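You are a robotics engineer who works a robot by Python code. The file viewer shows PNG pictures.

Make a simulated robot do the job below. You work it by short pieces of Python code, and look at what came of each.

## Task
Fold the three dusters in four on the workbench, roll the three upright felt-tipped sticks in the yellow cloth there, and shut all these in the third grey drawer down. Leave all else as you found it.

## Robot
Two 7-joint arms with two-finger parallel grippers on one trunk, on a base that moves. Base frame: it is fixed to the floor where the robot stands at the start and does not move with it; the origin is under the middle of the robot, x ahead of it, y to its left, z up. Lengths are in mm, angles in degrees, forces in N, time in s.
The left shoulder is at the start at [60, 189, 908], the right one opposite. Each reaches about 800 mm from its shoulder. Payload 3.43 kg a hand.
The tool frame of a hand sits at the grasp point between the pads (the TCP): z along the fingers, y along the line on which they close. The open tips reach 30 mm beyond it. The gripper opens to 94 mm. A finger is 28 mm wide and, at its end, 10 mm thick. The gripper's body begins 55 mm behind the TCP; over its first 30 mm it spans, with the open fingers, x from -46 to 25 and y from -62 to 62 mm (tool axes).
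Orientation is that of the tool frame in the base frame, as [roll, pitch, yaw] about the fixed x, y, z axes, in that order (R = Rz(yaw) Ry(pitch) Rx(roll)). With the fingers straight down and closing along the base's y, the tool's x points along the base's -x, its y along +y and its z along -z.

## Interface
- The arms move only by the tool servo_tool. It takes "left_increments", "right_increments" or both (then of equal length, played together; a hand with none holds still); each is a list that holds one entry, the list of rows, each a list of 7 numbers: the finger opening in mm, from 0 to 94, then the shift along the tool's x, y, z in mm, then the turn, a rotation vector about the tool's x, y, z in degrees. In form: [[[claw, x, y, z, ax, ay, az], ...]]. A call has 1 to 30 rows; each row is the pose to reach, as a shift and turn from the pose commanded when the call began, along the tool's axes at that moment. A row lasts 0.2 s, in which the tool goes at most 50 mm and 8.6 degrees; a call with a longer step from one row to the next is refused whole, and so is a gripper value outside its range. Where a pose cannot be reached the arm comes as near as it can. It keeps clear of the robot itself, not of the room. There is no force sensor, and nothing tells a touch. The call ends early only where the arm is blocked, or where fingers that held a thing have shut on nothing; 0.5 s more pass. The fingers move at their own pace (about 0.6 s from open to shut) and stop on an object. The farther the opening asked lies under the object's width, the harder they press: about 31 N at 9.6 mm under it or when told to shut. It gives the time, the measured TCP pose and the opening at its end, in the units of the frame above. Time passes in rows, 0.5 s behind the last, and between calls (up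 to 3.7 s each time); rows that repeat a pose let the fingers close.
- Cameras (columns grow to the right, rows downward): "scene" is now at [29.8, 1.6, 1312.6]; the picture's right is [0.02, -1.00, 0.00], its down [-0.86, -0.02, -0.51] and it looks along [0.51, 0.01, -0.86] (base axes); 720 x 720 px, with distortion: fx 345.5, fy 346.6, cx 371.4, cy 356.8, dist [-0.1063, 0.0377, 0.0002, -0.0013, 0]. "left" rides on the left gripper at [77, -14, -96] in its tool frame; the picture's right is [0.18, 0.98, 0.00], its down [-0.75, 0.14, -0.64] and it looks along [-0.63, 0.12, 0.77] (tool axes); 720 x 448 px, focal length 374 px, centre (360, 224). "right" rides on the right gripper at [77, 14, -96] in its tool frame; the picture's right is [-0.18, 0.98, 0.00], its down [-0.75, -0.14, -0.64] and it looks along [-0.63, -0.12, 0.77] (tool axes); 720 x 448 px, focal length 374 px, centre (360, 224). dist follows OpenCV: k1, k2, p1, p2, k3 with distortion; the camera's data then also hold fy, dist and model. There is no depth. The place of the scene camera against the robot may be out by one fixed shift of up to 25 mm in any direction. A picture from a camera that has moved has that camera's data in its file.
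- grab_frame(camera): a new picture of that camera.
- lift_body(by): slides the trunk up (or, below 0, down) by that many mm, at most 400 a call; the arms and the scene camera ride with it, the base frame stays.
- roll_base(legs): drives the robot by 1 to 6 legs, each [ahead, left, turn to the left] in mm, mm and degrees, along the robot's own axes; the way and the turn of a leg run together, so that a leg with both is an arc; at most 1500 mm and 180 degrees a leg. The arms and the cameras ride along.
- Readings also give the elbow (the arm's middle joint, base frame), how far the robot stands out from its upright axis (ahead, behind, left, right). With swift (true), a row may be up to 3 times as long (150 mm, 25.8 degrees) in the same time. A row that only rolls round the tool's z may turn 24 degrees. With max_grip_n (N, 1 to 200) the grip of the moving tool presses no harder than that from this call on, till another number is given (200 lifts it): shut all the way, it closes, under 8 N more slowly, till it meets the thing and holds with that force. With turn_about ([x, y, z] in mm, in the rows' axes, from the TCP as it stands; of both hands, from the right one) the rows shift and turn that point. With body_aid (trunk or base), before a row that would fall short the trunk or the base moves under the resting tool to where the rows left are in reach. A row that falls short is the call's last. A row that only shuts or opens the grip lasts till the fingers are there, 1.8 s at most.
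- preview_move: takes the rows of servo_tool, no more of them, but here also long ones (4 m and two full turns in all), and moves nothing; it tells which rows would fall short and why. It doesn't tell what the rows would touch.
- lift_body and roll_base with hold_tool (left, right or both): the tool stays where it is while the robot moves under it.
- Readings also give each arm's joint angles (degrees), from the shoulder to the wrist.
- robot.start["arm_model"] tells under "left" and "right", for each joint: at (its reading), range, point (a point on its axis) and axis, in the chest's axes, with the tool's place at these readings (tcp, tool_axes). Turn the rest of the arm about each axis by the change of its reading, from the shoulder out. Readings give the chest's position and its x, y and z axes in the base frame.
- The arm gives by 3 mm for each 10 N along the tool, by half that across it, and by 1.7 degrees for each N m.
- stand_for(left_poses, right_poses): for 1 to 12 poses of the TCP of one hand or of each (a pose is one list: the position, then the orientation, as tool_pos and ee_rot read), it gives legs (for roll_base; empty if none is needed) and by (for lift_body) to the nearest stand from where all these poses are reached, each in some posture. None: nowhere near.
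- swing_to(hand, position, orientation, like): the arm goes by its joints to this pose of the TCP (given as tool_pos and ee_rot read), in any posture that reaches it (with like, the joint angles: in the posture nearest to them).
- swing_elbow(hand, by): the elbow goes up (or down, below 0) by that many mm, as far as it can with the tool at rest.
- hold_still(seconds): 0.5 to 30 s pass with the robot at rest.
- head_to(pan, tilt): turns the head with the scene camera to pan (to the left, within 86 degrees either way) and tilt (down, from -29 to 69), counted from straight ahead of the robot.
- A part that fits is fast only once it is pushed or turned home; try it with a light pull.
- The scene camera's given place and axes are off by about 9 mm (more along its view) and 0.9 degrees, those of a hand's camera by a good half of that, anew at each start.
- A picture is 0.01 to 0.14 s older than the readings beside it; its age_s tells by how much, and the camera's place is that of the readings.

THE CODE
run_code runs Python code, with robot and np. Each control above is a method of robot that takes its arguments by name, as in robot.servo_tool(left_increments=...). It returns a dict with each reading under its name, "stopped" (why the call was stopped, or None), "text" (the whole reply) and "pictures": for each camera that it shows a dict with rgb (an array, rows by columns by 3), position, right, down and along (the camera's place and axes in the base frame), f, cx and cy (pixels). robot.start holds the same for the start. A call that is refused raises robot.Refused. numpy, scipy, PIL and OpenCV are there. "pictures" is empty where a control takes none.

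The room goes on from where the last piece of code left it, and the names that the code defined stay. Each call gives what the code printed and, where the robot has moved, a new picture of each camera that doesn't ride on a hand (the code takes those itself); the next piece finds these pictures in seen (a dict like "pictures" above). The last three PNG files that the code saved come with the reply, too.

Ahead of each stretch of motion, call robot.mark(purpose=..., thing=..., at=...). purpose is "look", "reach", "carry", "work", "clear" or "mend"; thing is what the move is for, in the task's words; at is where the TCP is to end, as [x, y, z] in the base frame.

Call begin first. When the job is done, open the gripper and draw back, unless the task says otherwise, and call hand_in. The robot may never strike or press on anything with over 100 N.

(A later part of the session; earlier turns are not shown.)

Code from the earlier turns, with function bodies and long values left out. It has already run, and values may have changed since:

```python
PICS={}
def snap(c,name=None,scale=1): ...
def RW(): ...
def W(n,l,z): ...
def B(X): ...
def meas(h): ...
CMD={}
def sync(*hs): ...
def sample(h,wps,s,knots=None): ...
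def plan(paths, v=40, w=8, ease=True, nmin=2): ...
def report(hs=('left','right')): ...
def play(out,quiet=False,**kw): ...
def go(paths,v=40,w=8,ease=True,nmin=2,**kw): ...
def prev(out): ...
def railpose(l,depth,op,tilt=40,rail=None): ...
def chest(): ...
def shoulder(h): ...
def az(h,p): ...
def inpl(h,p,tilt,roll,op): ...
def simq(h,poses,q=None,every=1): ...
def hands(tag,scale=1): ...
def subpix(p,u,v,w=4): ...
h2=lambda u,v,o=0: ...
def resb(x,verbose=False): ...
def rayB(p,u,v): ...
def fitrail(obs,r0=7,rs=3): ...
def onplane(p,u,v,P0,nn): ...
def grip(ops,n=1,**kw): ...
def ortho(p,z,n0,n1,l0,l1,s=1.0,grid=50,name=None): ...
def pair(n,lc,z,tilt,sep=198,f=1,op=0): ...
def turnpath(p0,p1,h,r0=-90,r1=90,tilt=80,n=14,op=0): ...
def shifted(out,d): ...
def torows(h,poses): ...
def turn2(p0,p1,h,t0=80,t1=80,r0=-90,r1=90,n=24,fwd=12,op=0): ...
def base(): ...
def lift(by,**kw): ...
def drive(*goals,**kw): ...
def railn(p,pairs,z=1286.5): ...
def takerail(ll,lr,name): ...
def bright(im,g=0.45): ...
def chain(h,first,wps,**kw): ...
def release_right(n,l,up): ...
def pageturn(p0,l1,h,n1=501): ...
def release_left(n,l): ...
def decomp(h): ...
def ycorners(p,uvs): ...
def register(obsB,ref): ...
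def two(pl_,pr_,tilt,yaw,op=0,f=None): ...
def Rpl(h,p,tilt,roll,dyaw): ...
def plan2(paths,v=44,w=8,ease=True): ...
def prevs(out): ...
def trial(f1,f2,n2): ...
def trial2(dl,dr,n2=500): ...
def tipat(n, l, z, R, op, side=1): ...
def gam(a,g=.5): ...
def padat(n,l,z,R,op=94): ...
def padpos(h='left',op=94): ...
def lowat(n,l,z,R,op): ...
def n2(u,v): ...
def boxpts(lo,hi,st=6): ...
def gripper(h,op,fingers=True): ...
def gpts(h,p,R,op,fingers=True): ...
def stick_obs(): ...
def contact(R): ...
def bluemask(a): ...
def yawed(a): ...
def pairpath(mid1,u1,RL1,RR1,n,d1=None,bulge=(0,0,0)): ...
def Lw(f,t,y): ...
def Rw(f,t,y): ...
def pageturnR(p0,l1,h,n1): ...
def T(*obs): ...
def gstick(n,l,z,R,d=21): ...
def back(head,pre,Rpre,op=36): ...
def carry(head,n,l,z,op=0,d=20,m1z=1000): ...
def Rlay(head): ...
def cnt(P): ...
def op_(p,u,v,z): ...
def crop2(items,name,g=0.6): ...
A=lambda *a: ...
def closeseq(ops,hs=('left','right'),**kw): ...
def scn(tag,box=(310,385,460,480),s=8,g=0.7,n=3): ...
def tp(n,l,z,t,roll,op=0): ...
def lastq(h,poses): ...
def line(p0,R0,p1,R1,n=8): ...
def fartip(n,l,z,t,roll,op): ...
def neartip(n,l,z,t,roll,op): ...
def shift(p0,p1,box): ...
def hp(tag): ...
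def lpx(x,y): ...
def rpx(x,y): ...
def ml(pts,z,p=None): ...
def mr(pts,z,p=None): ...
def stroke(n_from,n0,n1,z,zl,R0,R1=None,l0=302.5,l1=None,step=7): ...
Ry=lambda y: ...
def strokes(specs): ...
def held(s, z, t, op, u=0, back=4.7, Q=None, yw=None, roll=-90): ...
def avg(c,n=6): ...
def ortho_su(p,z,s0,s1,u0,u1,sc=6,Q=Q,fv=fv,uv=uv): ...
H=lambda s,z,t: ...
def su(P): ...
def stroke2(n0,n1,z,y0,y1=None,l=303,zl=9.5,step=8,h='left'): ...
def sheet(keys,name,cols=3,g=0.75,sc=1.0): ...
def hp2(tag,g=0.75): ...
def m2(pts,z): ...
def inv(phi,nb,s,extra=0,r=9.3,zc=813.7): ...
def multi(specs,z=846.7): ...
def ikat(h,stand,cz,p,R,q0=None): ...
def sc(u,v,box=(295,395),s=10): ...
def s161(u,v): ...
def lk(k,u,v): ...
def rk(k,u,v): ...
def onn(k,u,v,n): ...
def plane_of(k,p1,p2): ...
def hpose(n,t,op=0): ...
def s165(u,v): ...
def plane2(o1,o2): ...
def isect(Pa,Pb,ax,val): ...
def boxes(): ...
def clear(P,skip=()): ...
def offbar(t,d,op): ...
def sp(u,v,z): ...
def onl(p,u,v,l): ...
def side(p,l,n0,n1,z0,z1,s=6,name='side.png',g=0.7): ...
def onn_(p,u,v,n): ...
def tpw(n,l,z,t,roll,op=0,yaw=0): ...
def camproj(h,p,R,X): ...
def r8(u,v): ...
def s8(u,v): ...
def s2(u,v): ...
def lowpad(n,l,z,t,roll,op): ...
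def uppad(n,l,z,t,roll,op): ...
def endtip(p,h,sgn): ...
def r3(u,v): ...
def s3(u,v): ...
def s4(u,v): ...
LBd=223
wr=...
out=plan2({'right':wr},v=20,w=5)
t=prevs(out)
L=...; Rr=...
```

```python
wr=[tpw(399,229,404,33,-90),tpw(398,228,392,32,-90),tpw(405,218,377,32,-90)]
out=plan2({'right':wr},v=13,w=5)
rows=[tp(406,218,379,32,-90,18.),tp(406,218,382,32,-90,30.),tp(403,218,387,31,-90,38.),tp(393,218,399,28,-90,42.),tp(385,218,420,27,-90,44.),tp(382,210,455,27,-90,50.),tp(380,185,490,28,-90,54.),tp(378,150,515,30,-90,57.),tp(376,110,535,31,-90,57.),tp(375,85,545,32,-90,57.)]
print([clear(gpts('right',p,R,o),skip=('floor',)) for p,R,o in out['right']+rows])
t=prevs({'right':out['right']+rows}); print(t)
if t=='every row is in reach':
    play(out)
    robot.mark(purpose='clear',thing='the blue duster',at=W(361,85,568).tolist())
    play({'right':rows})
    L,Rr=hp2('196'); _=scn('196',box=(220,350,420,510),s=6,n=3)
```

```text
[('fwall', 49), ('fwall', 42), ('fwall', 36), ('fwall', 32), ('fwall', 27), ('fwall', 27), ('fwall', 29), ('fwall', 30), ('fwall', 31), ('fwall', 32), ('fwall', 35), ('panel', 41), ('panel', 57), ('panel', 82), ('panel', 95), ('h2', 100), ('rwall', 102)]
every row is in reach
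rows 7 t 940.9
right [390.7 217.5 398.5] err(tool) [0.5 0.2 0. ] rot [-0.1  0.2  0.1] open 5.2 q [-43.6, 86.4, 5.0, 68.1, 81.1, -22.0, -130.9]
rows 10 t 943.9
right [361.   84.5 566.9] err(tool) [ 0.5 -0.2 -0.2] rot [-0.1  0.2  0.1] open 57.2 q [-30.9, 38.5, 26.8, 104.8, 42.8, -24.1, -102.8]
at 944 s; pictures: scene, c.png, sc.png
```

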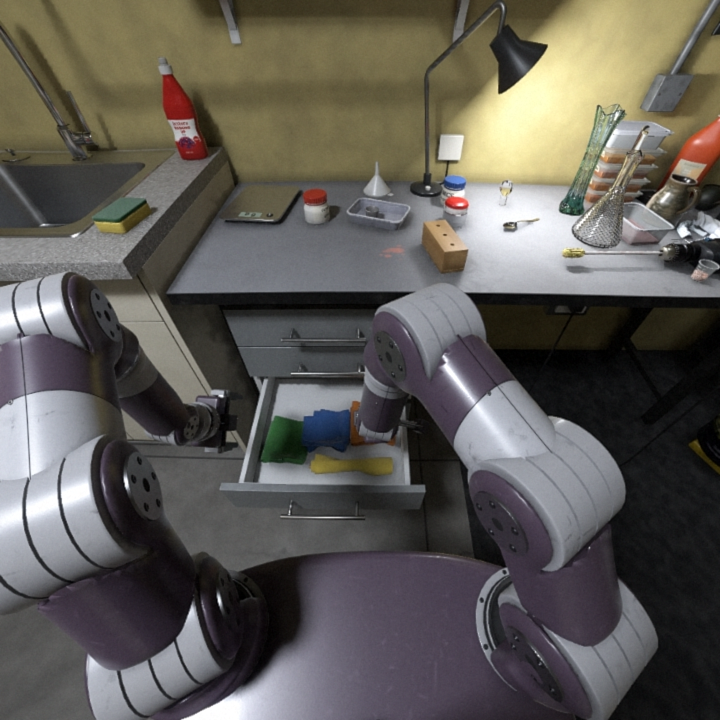

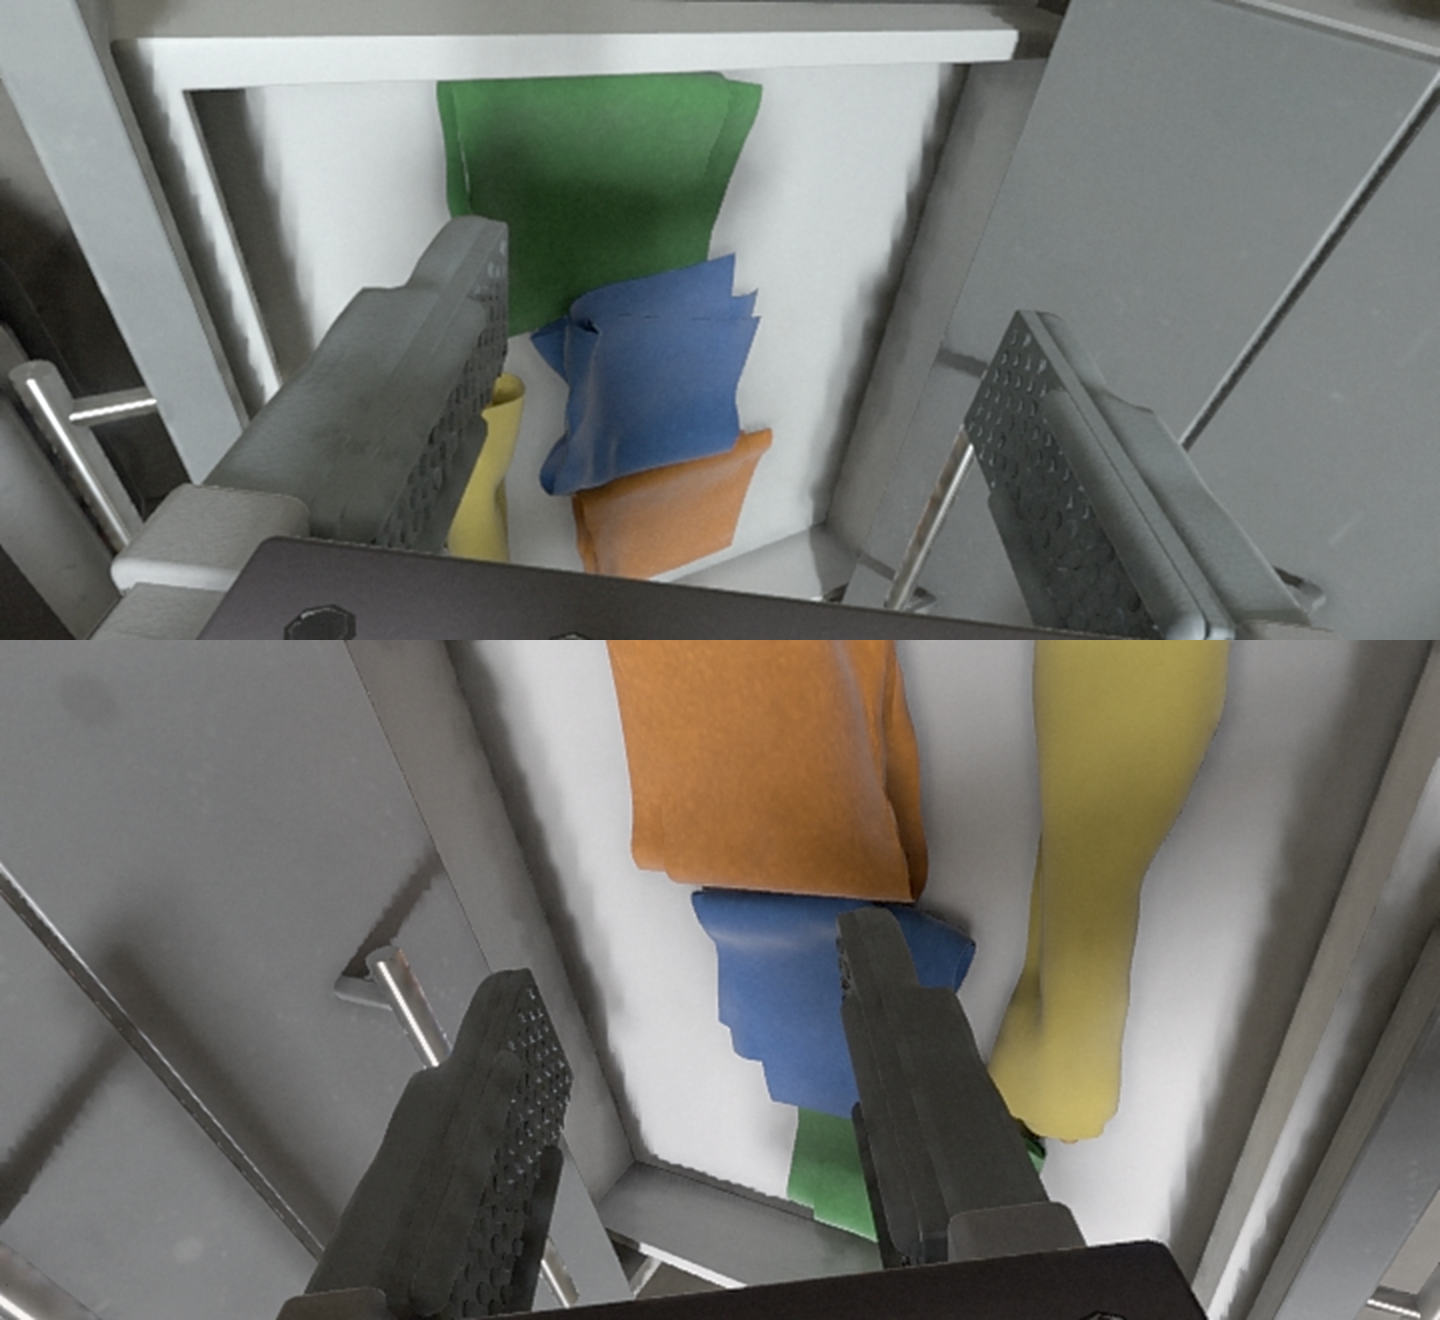

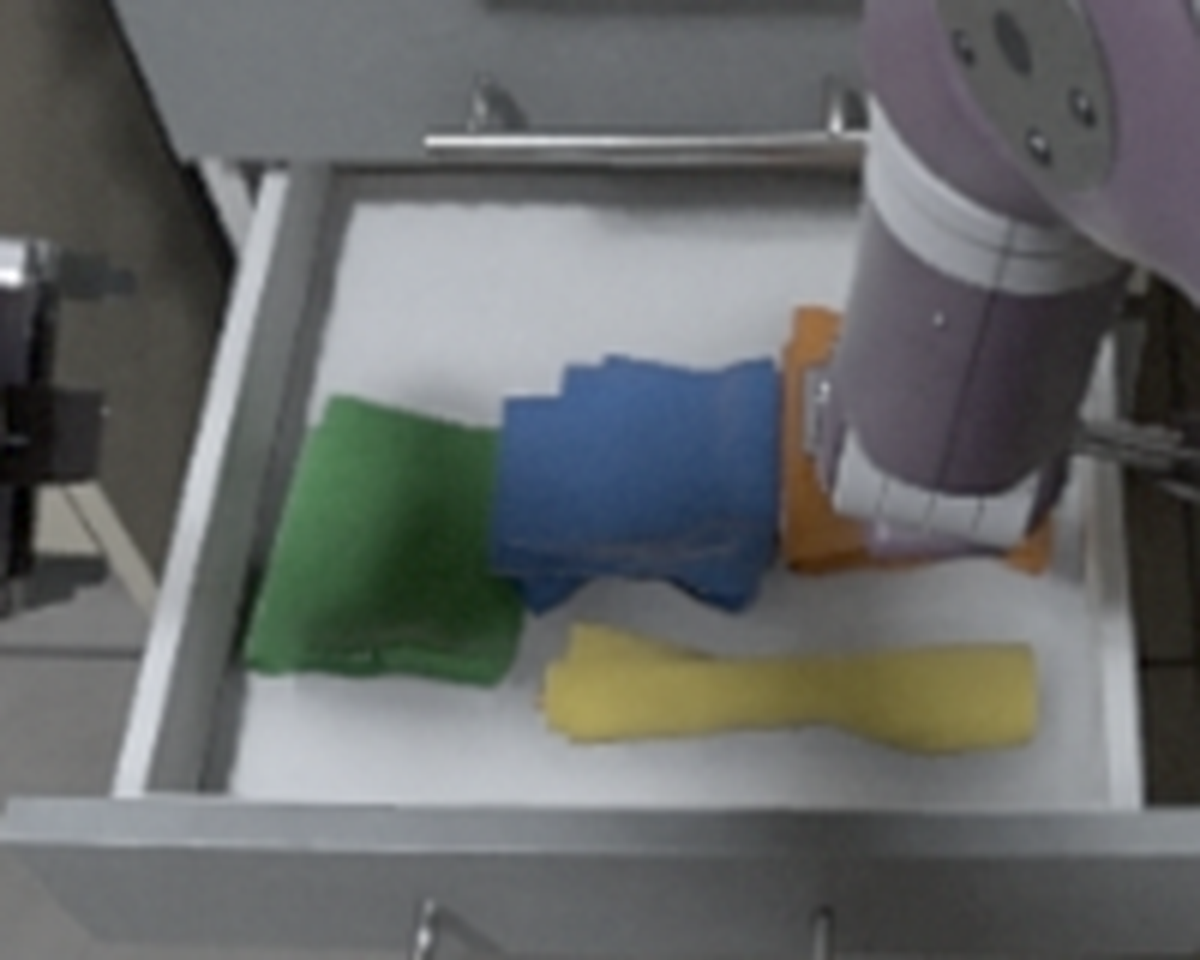

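```python
def avgsnap(c,n=5):
    p=snap(c); acc=p['rgb'].astype(float)
    for i in range(n-1): acc+=snap(c)['rgb']
    p['rgb']=(acc/n).round().astype('u1'); return p
La=avgsnap('left'); PICS['l196']=La
crop2([(La,(255,115,395,260),7)],'c2.png',g=0.55)
s=scn('196',box=(292,398,362,460),s=14,n=6,g=0.55)
```

```text
at 944 s; pictures: c2.png, sc.png
```

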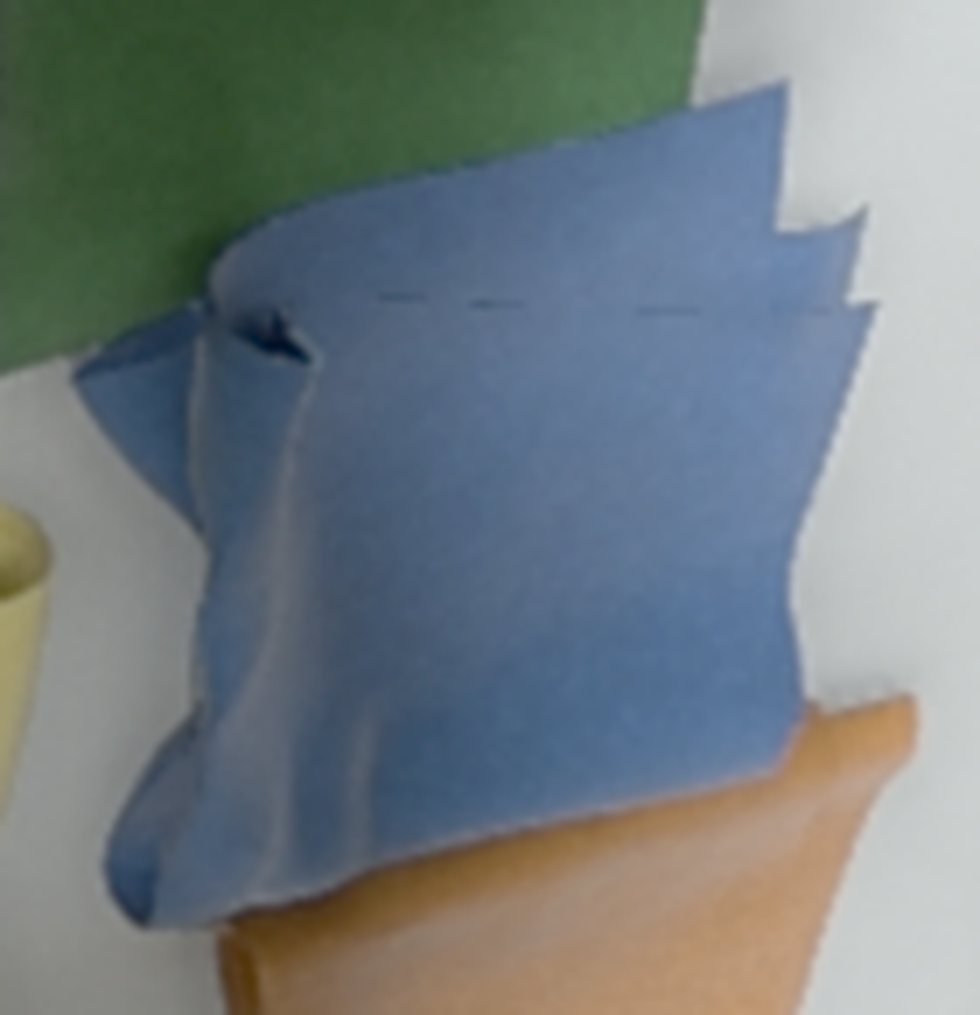

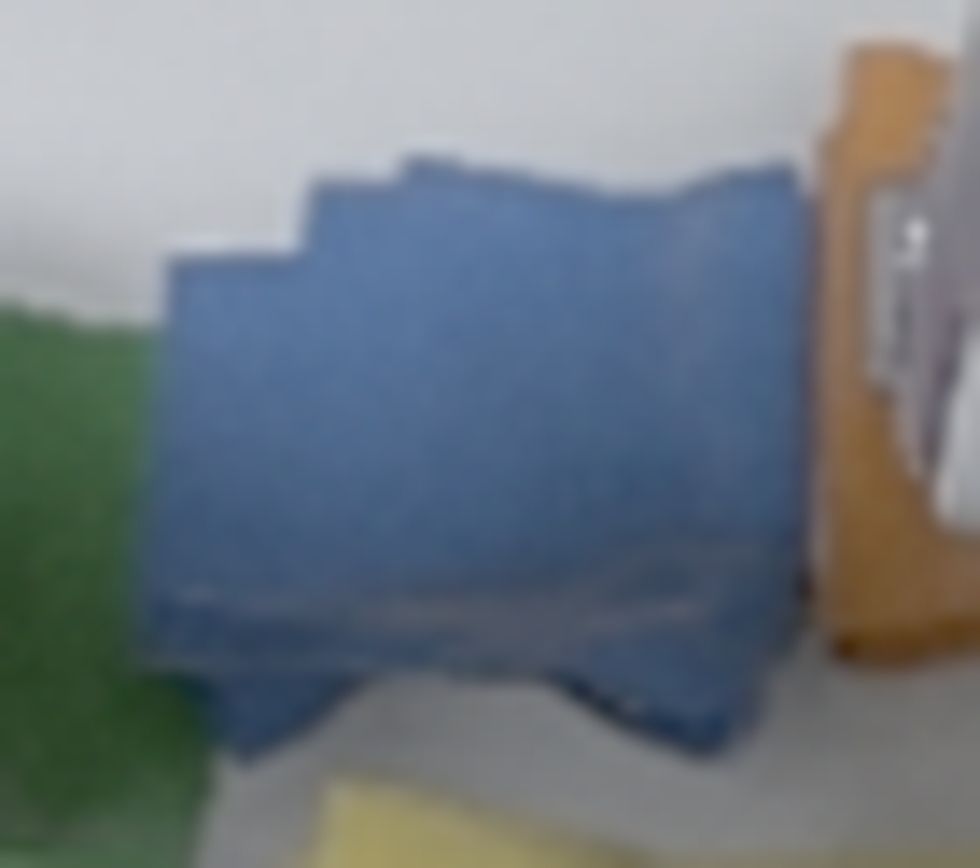

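```python
def l6(u,v): return ('l196',255+u/7-.43,115+v/7-.43)
def s6(u,v): return ('s196',292+u/14-.46,398+v/14-.46)
for nm,a,b in (('far-left 1',(787,80),(170,262)),('far-left 2',(866,210),(315,184)),('far-left 3',(878,303),(408,158)),('low near-left',(73,375),(243,765)),('edge cross L',(205,545),(362,678)),('edge cross R',(198,705),(555,680)),('near-right',(145,925),(715,750)),('top nl a',(320,365),(170,597)),('top nl b',(210,300),(145,660)),('top nl c',(205,330),(200,668))):
    print(nm,T(l6(*a),s6(*b)))
crop2([(Rr,(330,110,510,250),6)],'c2.png',g=0.55)
```

```text
far-left 1 (array([480.5, 294.9, 373.8]), np.float64(1.3))
far-left 2 (array([501.6, 266.7, 371.1]), np.float64(1.2))
far-left 3 (array([507.9, 247.4, 371. ]), np.float64(1.5))
low near-left (array([367. , 267.5, 373.7]), np.float64(1.1))
edge cross L (array([379.9, 243.6, 387. ]), np.float64(0.3))
edge cross R (array([381.6, 206.8, 380.9]), np.float64(1.2))
near-right (array([365.2, 173.8, 390.7]), np.float64(1.6))
top nl a (array([391.3, 280.5, 399.6]), np.float64(0.3))
top nl b (array([381.6, 286. , 388.9]), np.float64(1.2))
top nl c (array([383.4, 276.5, 382. ]), np.float64(1.2))
at 944 s; pictures: c2.png
```

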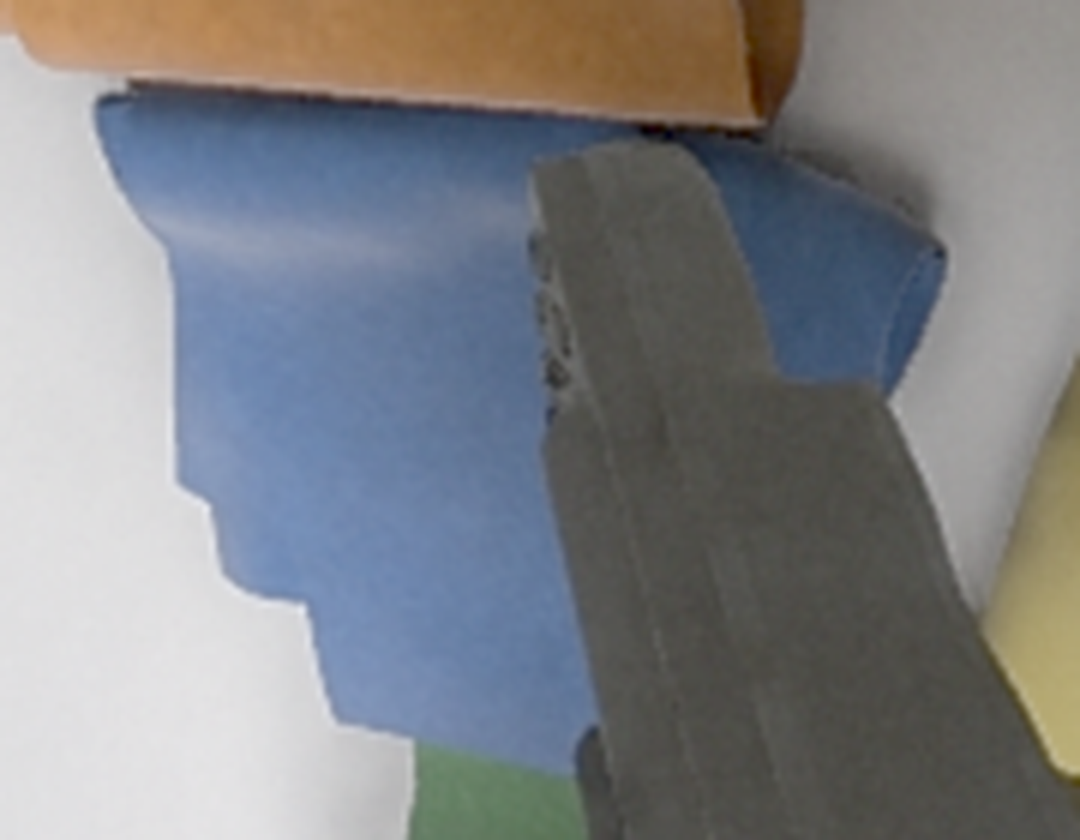

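```python
for n,t in ((186,48),(350,58),(516,68)):
    p,R,o=hpose(n,t); print(n,t,np.round(p,1),np.round(R,2).tolist())
import dis
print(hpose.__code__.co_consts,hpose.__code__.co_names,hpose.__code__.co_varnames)
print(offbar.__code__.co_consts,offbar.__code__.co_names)
for a in ((48,0,34),(40,20,34),(30,50,34),(20,80,34)):
    p,R,o=offbar(*a); print(a,np.round(p,1),np.round(R[:,2],2),clear(gpts('left',p,R,o)))
print(base(),chest()[0])
s=scn('197',box=(210,470,440,530),s=6,n=3)
print([np.round(op_(s,u,v,393.5)).tolist() for u,v in ((281,516.2),(364.5,517))])
```

```text
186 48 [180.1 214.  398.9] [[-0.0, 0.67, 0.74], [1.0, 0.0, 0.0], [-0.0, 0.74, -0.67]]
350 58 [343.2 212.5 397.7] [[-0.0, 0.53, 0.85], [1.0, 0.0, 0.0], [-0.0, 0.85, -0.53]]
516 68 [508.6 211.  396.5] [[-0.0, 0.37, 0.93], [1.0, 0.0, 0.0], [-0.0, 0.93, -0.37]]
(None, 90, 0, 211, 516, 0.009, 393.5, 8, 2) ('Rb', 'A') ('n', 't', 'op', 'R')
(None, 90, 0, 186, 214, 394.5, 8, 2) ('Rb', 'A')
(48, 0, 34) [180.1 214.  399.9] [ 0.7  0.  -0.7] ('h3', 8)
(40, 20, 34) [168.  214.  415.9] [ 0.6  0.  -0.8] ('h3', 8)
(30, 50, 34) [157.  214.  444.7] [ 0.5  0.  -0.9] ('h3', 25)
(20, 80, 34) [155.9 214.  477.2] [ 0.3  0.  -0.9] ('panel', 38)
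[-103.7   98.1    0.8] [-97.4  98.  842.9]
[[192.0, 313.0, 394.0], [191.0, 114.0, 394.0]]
at 944 s; pictures: sc.png
```

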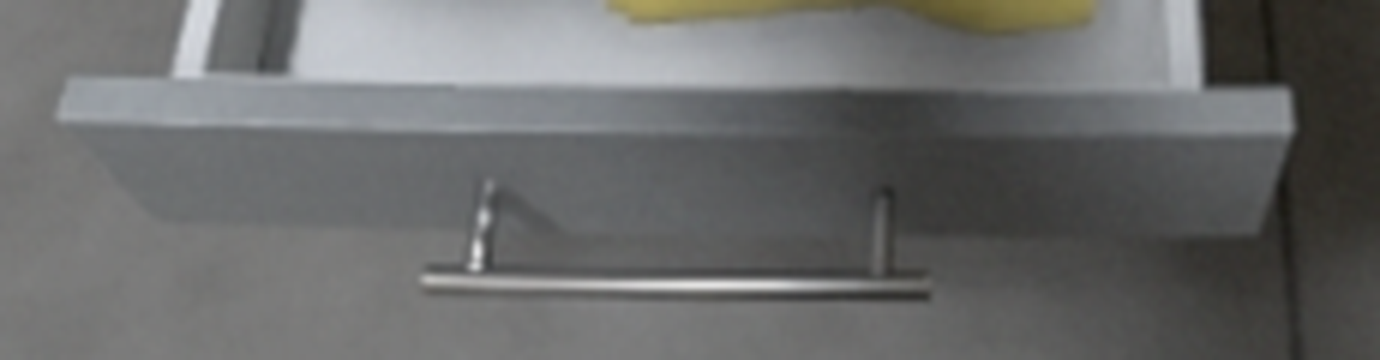

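```python
p1=offbar(22,80,36)[0]
wl=[(265,335,570,26,90,0,70),(185,245,520,23,90,0,45),(p1[0],p1[1],p1[2],22,90,0,36)]
wr=[(350,20,585,32,-90,0,62),(330,-60,610,32,-90,0,68),(310,-130,630,32,-90,0,72)]
out=plan2({'left':wl,'right':wr},v=38)
_=simq('left',out['left'],every=2); _=simq('right',out['right'],every=3)
print([clear(gpts('left',p,R,o)) for p,R,o in out['left']])
t=prevs(out); print(t)
if t=='every row is in reach' and min(clear(gpts('left',p,R,o))[1] for p,R,o in out['left'])>25:
    robot.mark(purpose='reach',thing='the third grey drawer',at=W(180,214,399).tolist())
    play(out)
    L,Rr=hp2('198'); s=scn('198',box=(220,350,440,530),s=5,n=4)
```

```text
left 0 [321. 396. 597.] [ 23  24  36 114 -33 -25 -83] 0.0
left 2 [283. 355. 579.] [ 16  20  43 118 -17 -28 -91] 0.0
left 4 [241. 308. 558.] [  5  20  50 122  -4 -36 -92] 0.0
left 6 [200. 262. 533.] [-10  23  56 122   6 -44 -85] 0.0
left 8 [168. 228. 501.] [-25  29  61 117  12 -48 -76] 0.0
left 10 [153. 214. 476.] [-32  34  64 112  15 -50 -70] 0.0
right 0 [360.  76. 569.] [ -30   38   28  105   40  -24 -101] 0.0
right 3 [349.  17. 586.] [-21  29  33 111  26 -26 -95] 0.0
right 6 [335. -40. 604.] [-10  23  35 118  12 -28 -92] 0.0
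right 9 [ 314. -117.  626.] [  7  16  35 124  -7 -28 -89] 0.0
right 10 [ 310. -130.  630.] [ 10  16  35 125 -11 -28 -88] 0.0
[('panel', 92), ('panel', 82), ('panel', 72), ('panel', 63), ('panel', 56), ('panel', 53), ('panel', 54), ('panel', 43), ('panel', 34), ('panel', 36), ('panel', 40)]
left hand would fall short: row 9, 10, 11 (row 9: the arm would meet the robot's body; short by 14.0 mm and 0.0 degrees; the last pose is in reach with the trunk moved by 100.0 mm; with body_aid the robot looks for a place from which the rows are in reach)
at 944 s; pictures: scene
```

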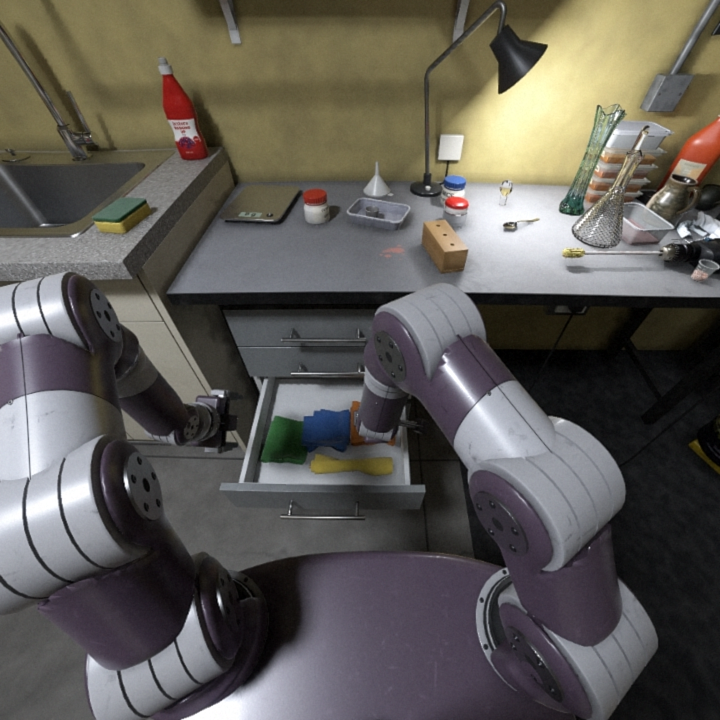

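```python
LP=368; ZP=418
wl=[(255,392,560,30,90,0,55),(192,376,505,33,90,0,15),tpw(208,LP,ZP+4,38,90,0)]
wr=[(350,20,585,32,-90,0,62),(330,-60,610,32,-90,0,68),(310,-130,630,32,-90,0,72)]
out=plan2({'left':wl,'right':wr},v=38)
_=simq('left',out['left'],every=2)
print([clear(gpts('left',p,R,o)) for p,R,o in out['left']])
t=prevs(out); print(t)
ns=[214,220,227,237,251,269,291,315,340,365,390,415,439,461,481,498,512,523,532,539]
def tl(n): return 38+(62-38)*min(1,max(0,(n-227)/(520-227)))
push=[tp(n,LP,ZP,tl(n),90,0.) for n in ns]
_=simq('left',push,q=_[-1][0],every=3)
print([clear(gpts('left',p,R,0),skip=('panel','fwall','lwall','floor','h3','rwall')) for p,R,o in push[-5:]+[tp(553,LP,ZP,62,90,0)]])
print(prevs({'left':out['left']+push[:30-len(out['left'])]}))
```

```text
left 0 [318. 403. 595.] [ 25  24  36 114 -34 -26 -84] 0.0
left 2 [265. 394. 567.] [ 27  22  46 117 -24 -35 -95] 0.0
left 4 [206. 381. 527.] [  33   26   58  117  -22  -50 -105] 0.0
left 6 [192. 372. 477.] [  36   38   65  106  -23  -60 -110] 0.0
left 8 [192. 368. 442.] [  37   47   68   97  -24  -66 -111] 0.0
[('panel', 90), ('panel', 76), ('panel', 61), ('panel', 47), ('panel', 41), ('panel', 28), ('panel', 10), ('panel', 12), ('panel', 12)]
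every row is in reach
left 0 [198. 368. 438.] [  35   48   67   95  -23  -65 -109] 0.0
left 3 [220. 368. 438.] [  31   48   65   94  -21  -64 -106] 0.0
left 6 [273. 368. 436.] [  25   51   62   89  -19  -63 -100] 0.0
left 9 [345. 368. 434.] [ 19  56  56  80 -17 -61 -95] 0.0
left 12 [417. 368. 432.] [ 15  63  50  69 -15 -57 -91] 0.0
left 15 [475. 368. 430.] [ 13  71  43  59 -15 -54 -88] 0.0
left 18 [508. 368. 430.] [ 12  77  38  53 -14 -50 -87] 0.0
left 19 [515. 368. 430.] [ 12  78  37  52 -14 -49 -86] 0.0
[('h2', 52), ('h2', 41), ('h2', 31), ('h2', 23), ('h2', 18), ('h2', 11)]
every row is in reach
at 944 s; pictures: scene
```

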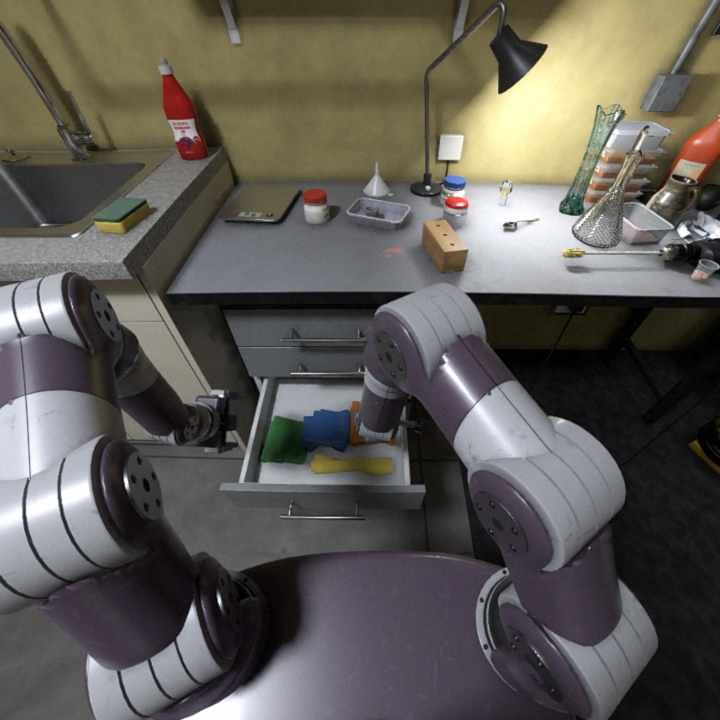

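```python
LP=378
wl=[(245,396,560,30,90,0,55),(180,384,505,34,90,0,15),tpw(200,LP,ZP+3,39,90,0)]
out=plan2({'left':wl,'right':wr},v=36)
c=[clear(gpts('left',p,R,o))[1] for p,R,o in out['left']]; print(c)
t=prevs(out); print(t)
if t=='every row is in reach' and min(c)>=18:
    robot.mark(purpose='reach',thing='the third grey drawer',at=W(205,LP,439).tolist())
    play(out)
    L,Rr=hp2('198'); s=scn('198',box=(220,350,440,530),s=5,n=4)
```

```text
[91, 79, 67, 55, 49, 46, 31, 22, 21, 20]
every row is in reach
rows 10 t 947.1
left [185.7 377.7 438.2] err(tool) [-0.3  0.3  3.6] rot [-0.2 -0.4 -0. ] open 0.0 q [43.6, 49.7, 66.2, 96.5, -29.1, -65.7, -114.0]
right [ 309.6 -130.1  630.6] err(tool) [ 0.1 -0.  -0.7] rot [-0.2  0.3  0.2] open 71.2 q [9.5, 14.0, 36.1, 124.7, -10.1, -26.8, -88.6]
at 947 s; pictures: scene, c.png, sc.png
```

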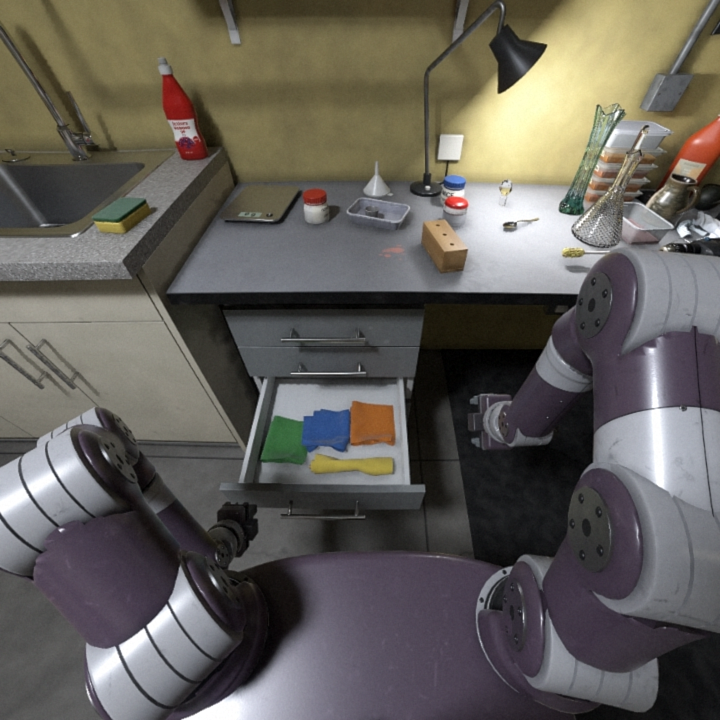

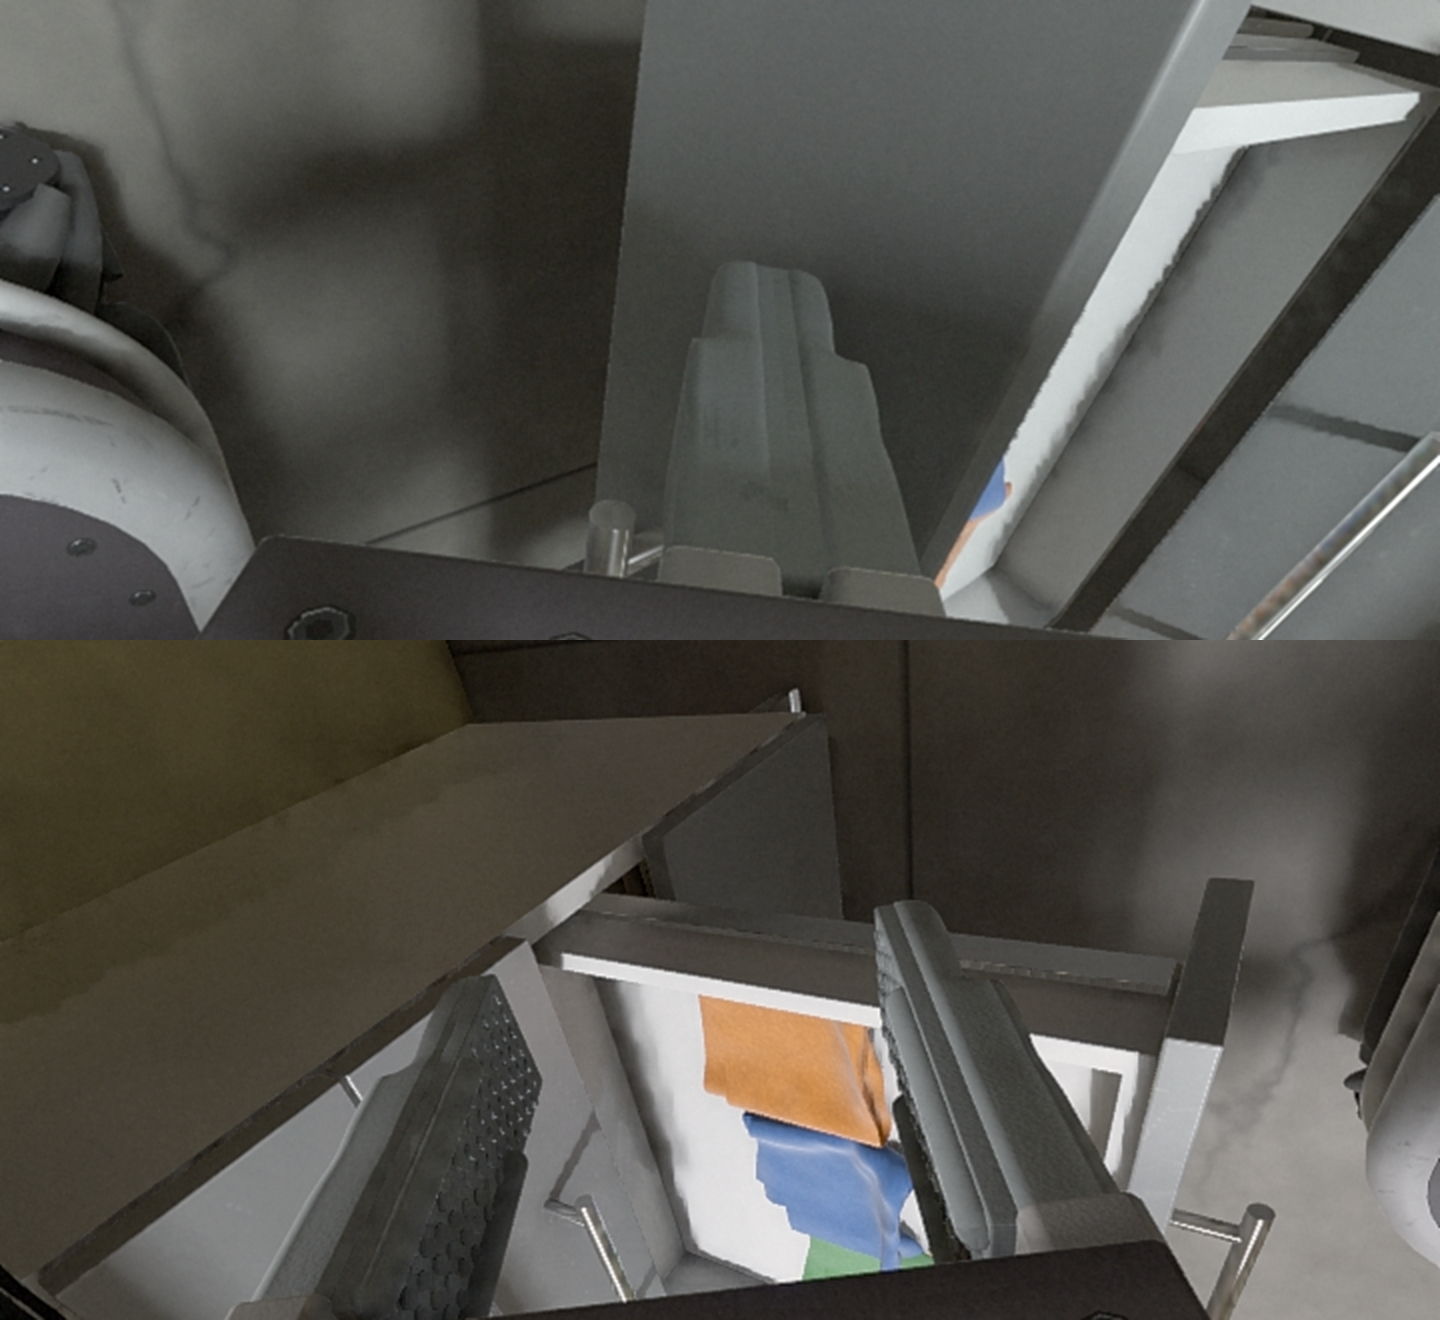

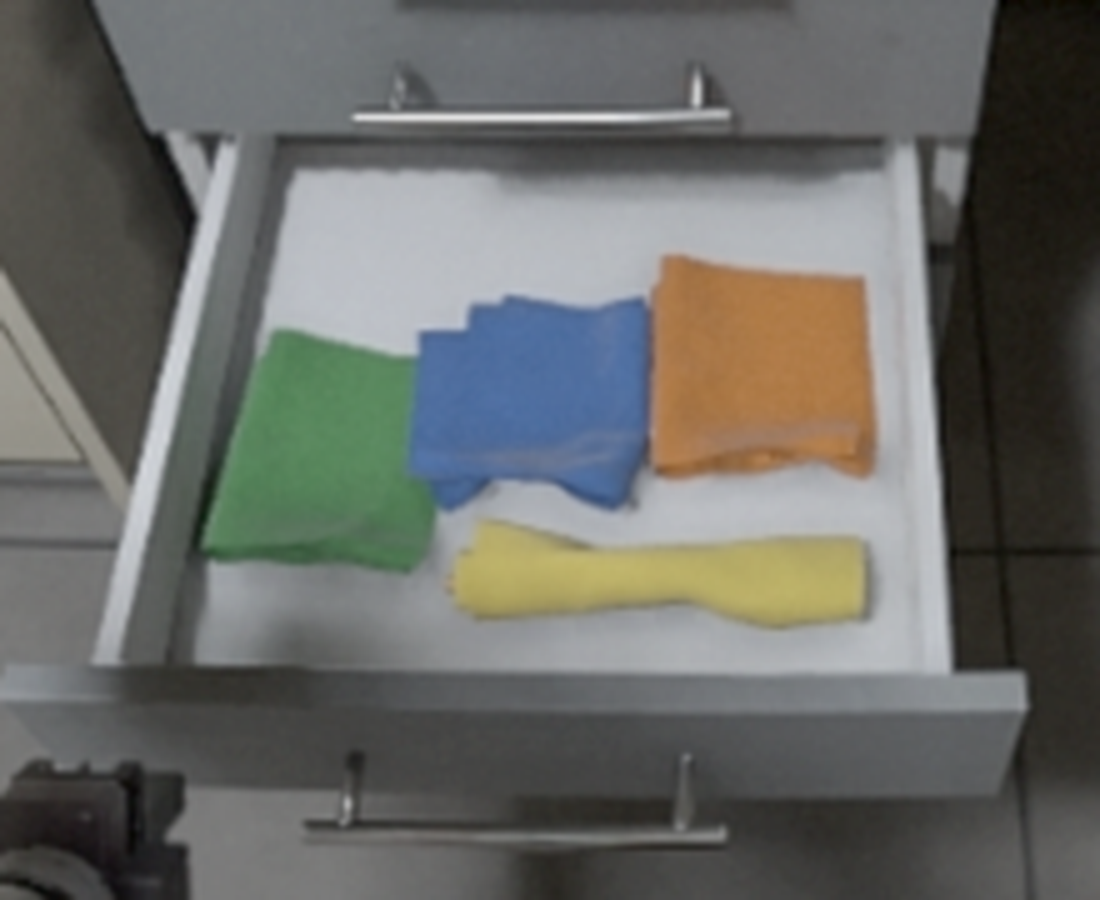

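```python
sync('left'); CMD['left'][2]=0.; print(CMD['left'][0])
ns=[210,217,223,229,237,249,266,287,311,336,361,386,411,435,457,477,494,508,519,527,533]
push=[tp(n,LP,ZP,max(39,tl(n)),90,0.) for n in ns]
print([clear(gpts('left',p,R,0),skip=('panel','fwall','lwall','floor','h3','rwall')) for p,R,o in push[-2:]+[tp(553,LP,ZP,62,90,0)]])
t=prevs({'left':push+[tp(555,LP,ZP,62,90,0.)]}); print(t)
if t=='every row is in reach':
    robot.mark(purpose='work',thing='the third grey drawer',at=W(526,LP,430).tolist())
    play({'left':push})
    L,Rr=hp2('199'); s=scn('199',box=(220,300,440,450),s=6,n=4)
```

```text
[185.7 377.7 438.2]
[('h2', 32), ('h2', 28), ('h2', 20)]
every row is in reach
rows 21 t 951.6
left [508.3 378.1 429.8] err(tool) [ 0.1 -0.3 -1.1] rot [ 0.2 -0.1  0.2] open 0.0 q [13.7, 76.2, 37.8, 53.2, -16.5, -49.6, -86.1]
at 952 s; pictures: scene, c.png, sc.png
```

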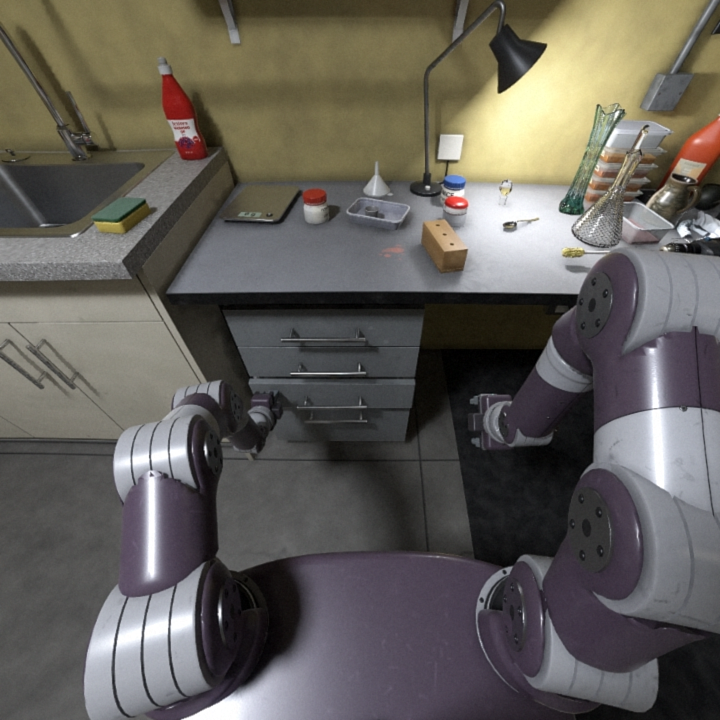

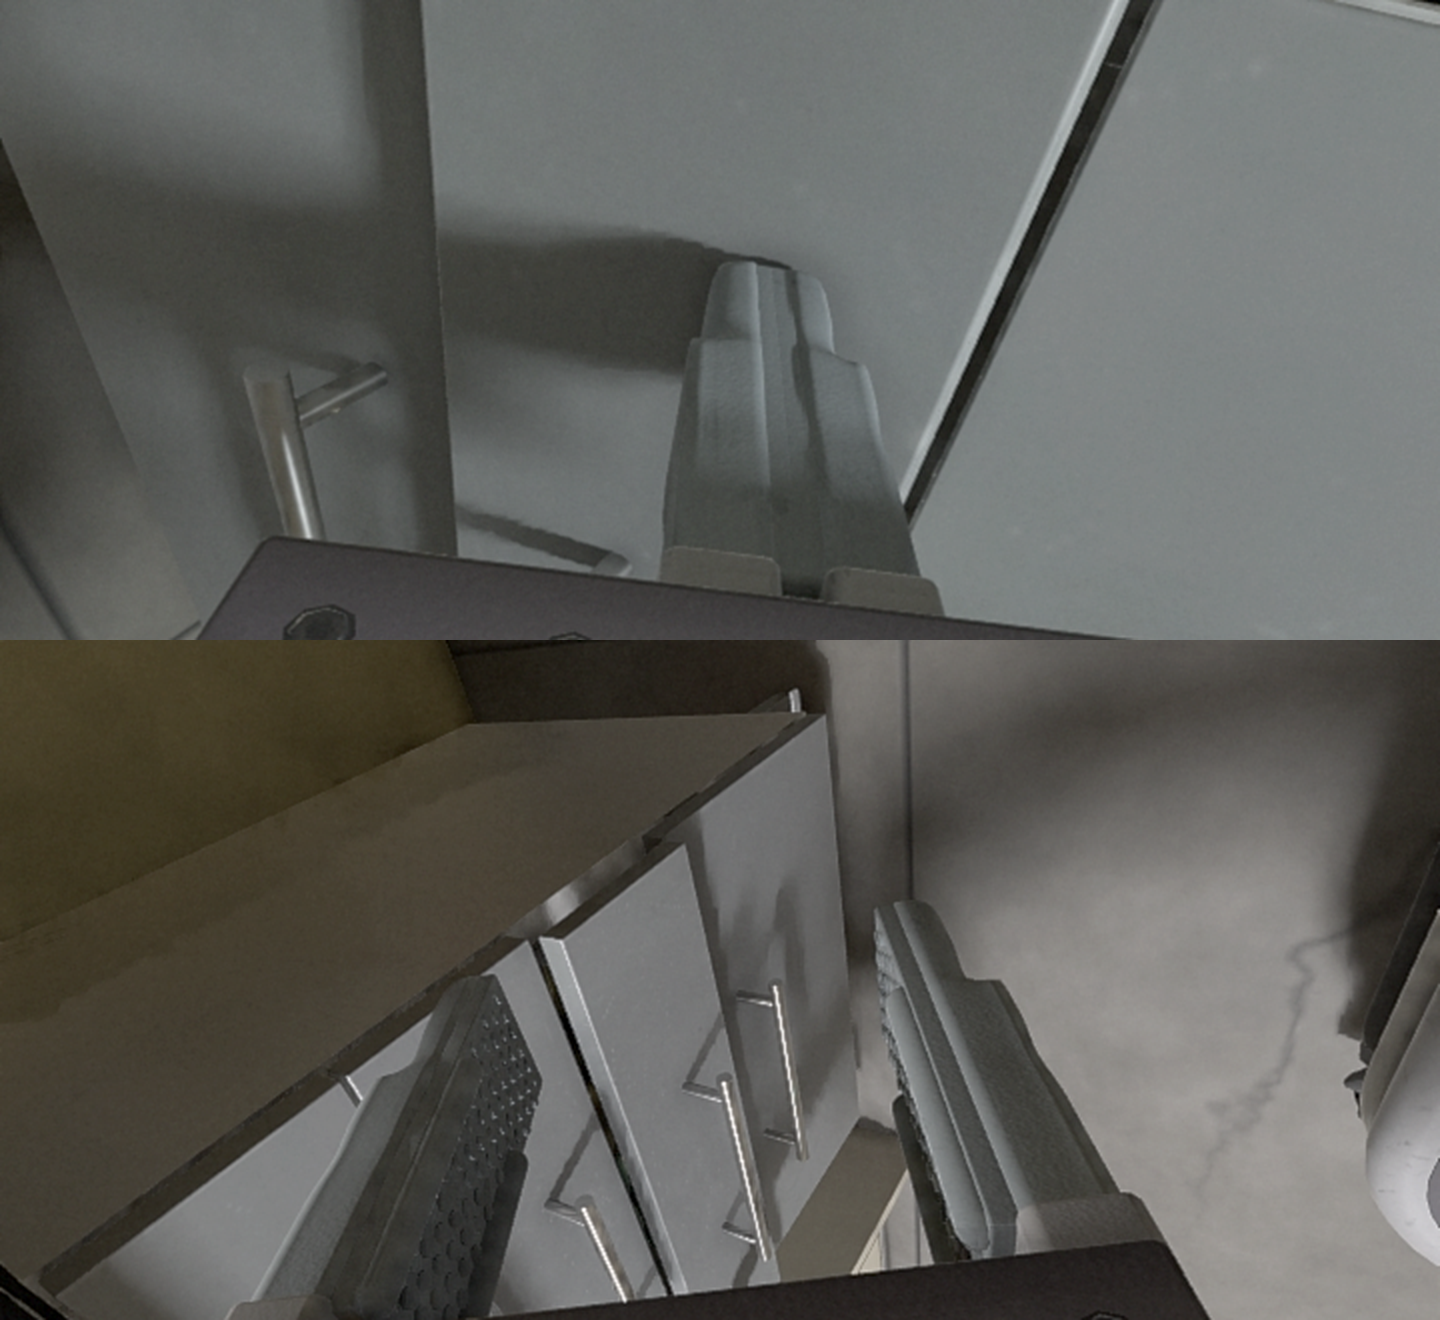

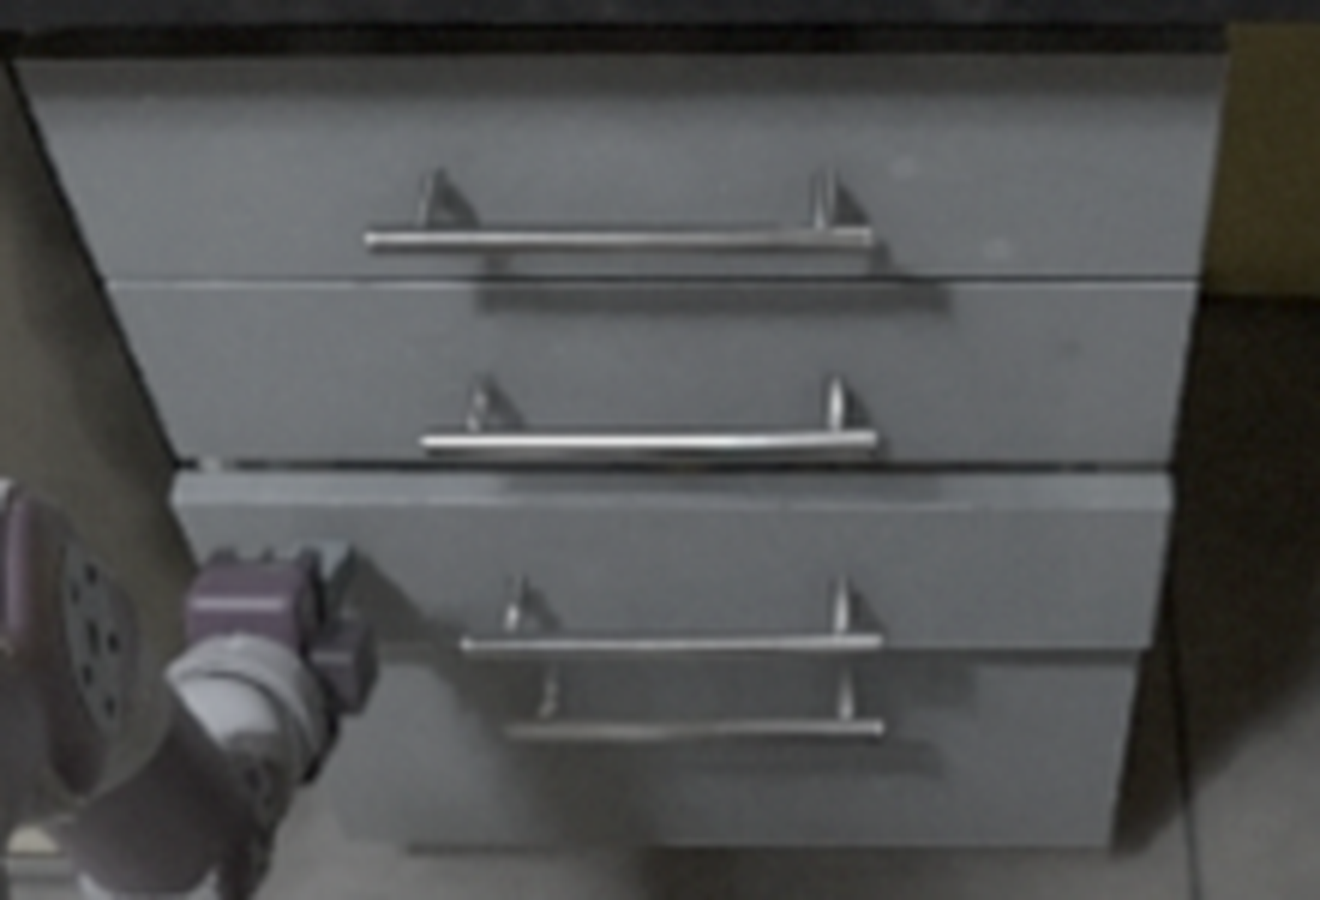

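```python
crop2([(Rr,(235,130,315,180),12)],'c2.png',g=0.7)
print(onl(Rr,567/2,(939-640)/2,-28),onl(Rr,528/2,(941-640)/2,-28),onl(Rr,541/2,(936-640)/2,-28))
s=PICS['s199']
def s9(u,v): return (220+u/6-.42,300+v/6-.42)
print(op_(s,*s9(1000,506),457),op_(s,*s9(1000,463),461),op_(s,*s9(1000,474),457))
```

```text
[530.4 -28.  457.4] [553.3 -28.  464.7] [549.  -28.  458.3]
[536.8  53.3 457. ] [559.4  52.7 461. ] [555.9  52.7 457. ]
at 952 s; pictures: c2.png
```

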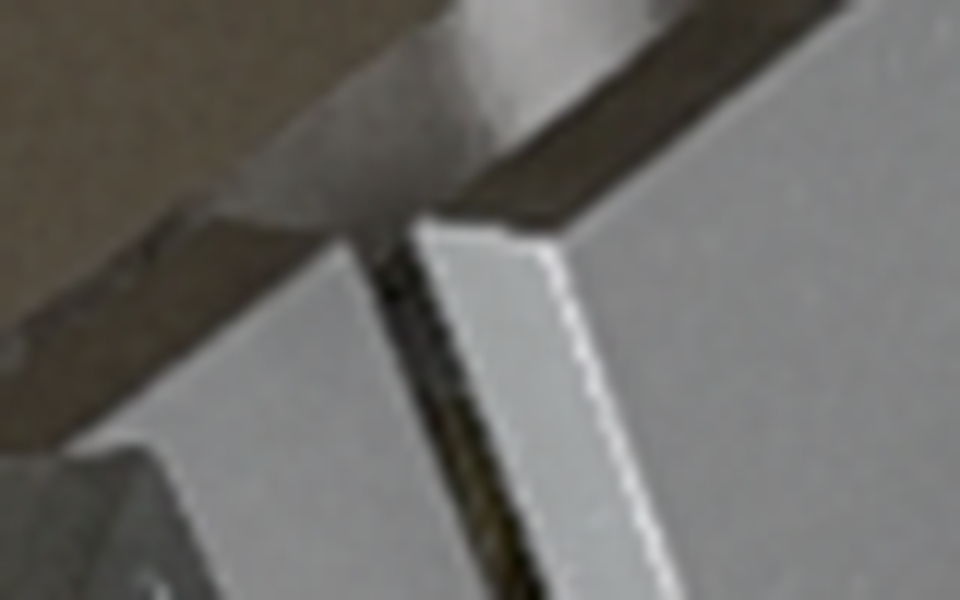

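```python
play({'left':[tp(n,LP,ZP,62,90,0.) for n in (538,544,550,554.5,557.5)]})
Rr=snap('right'); crop2([(Rr,(235,130,315,180),12)],'c2.png',g=0.7)
s=scn('200',box=(220,300,440,450),s=6,n=4)
```

```text
rows 5 t 952.8
left [529.9 379.1 429.6] err(tool) [ 1.1 -1.8 -3.6] rot [0.3 0.1 0.2] open 0.0 q [12.9, 79.5, 34.1, 49.3, -16.5, -45.3, -84.8]
at 953 s; pictures: scene, c2.png, sc.png
```

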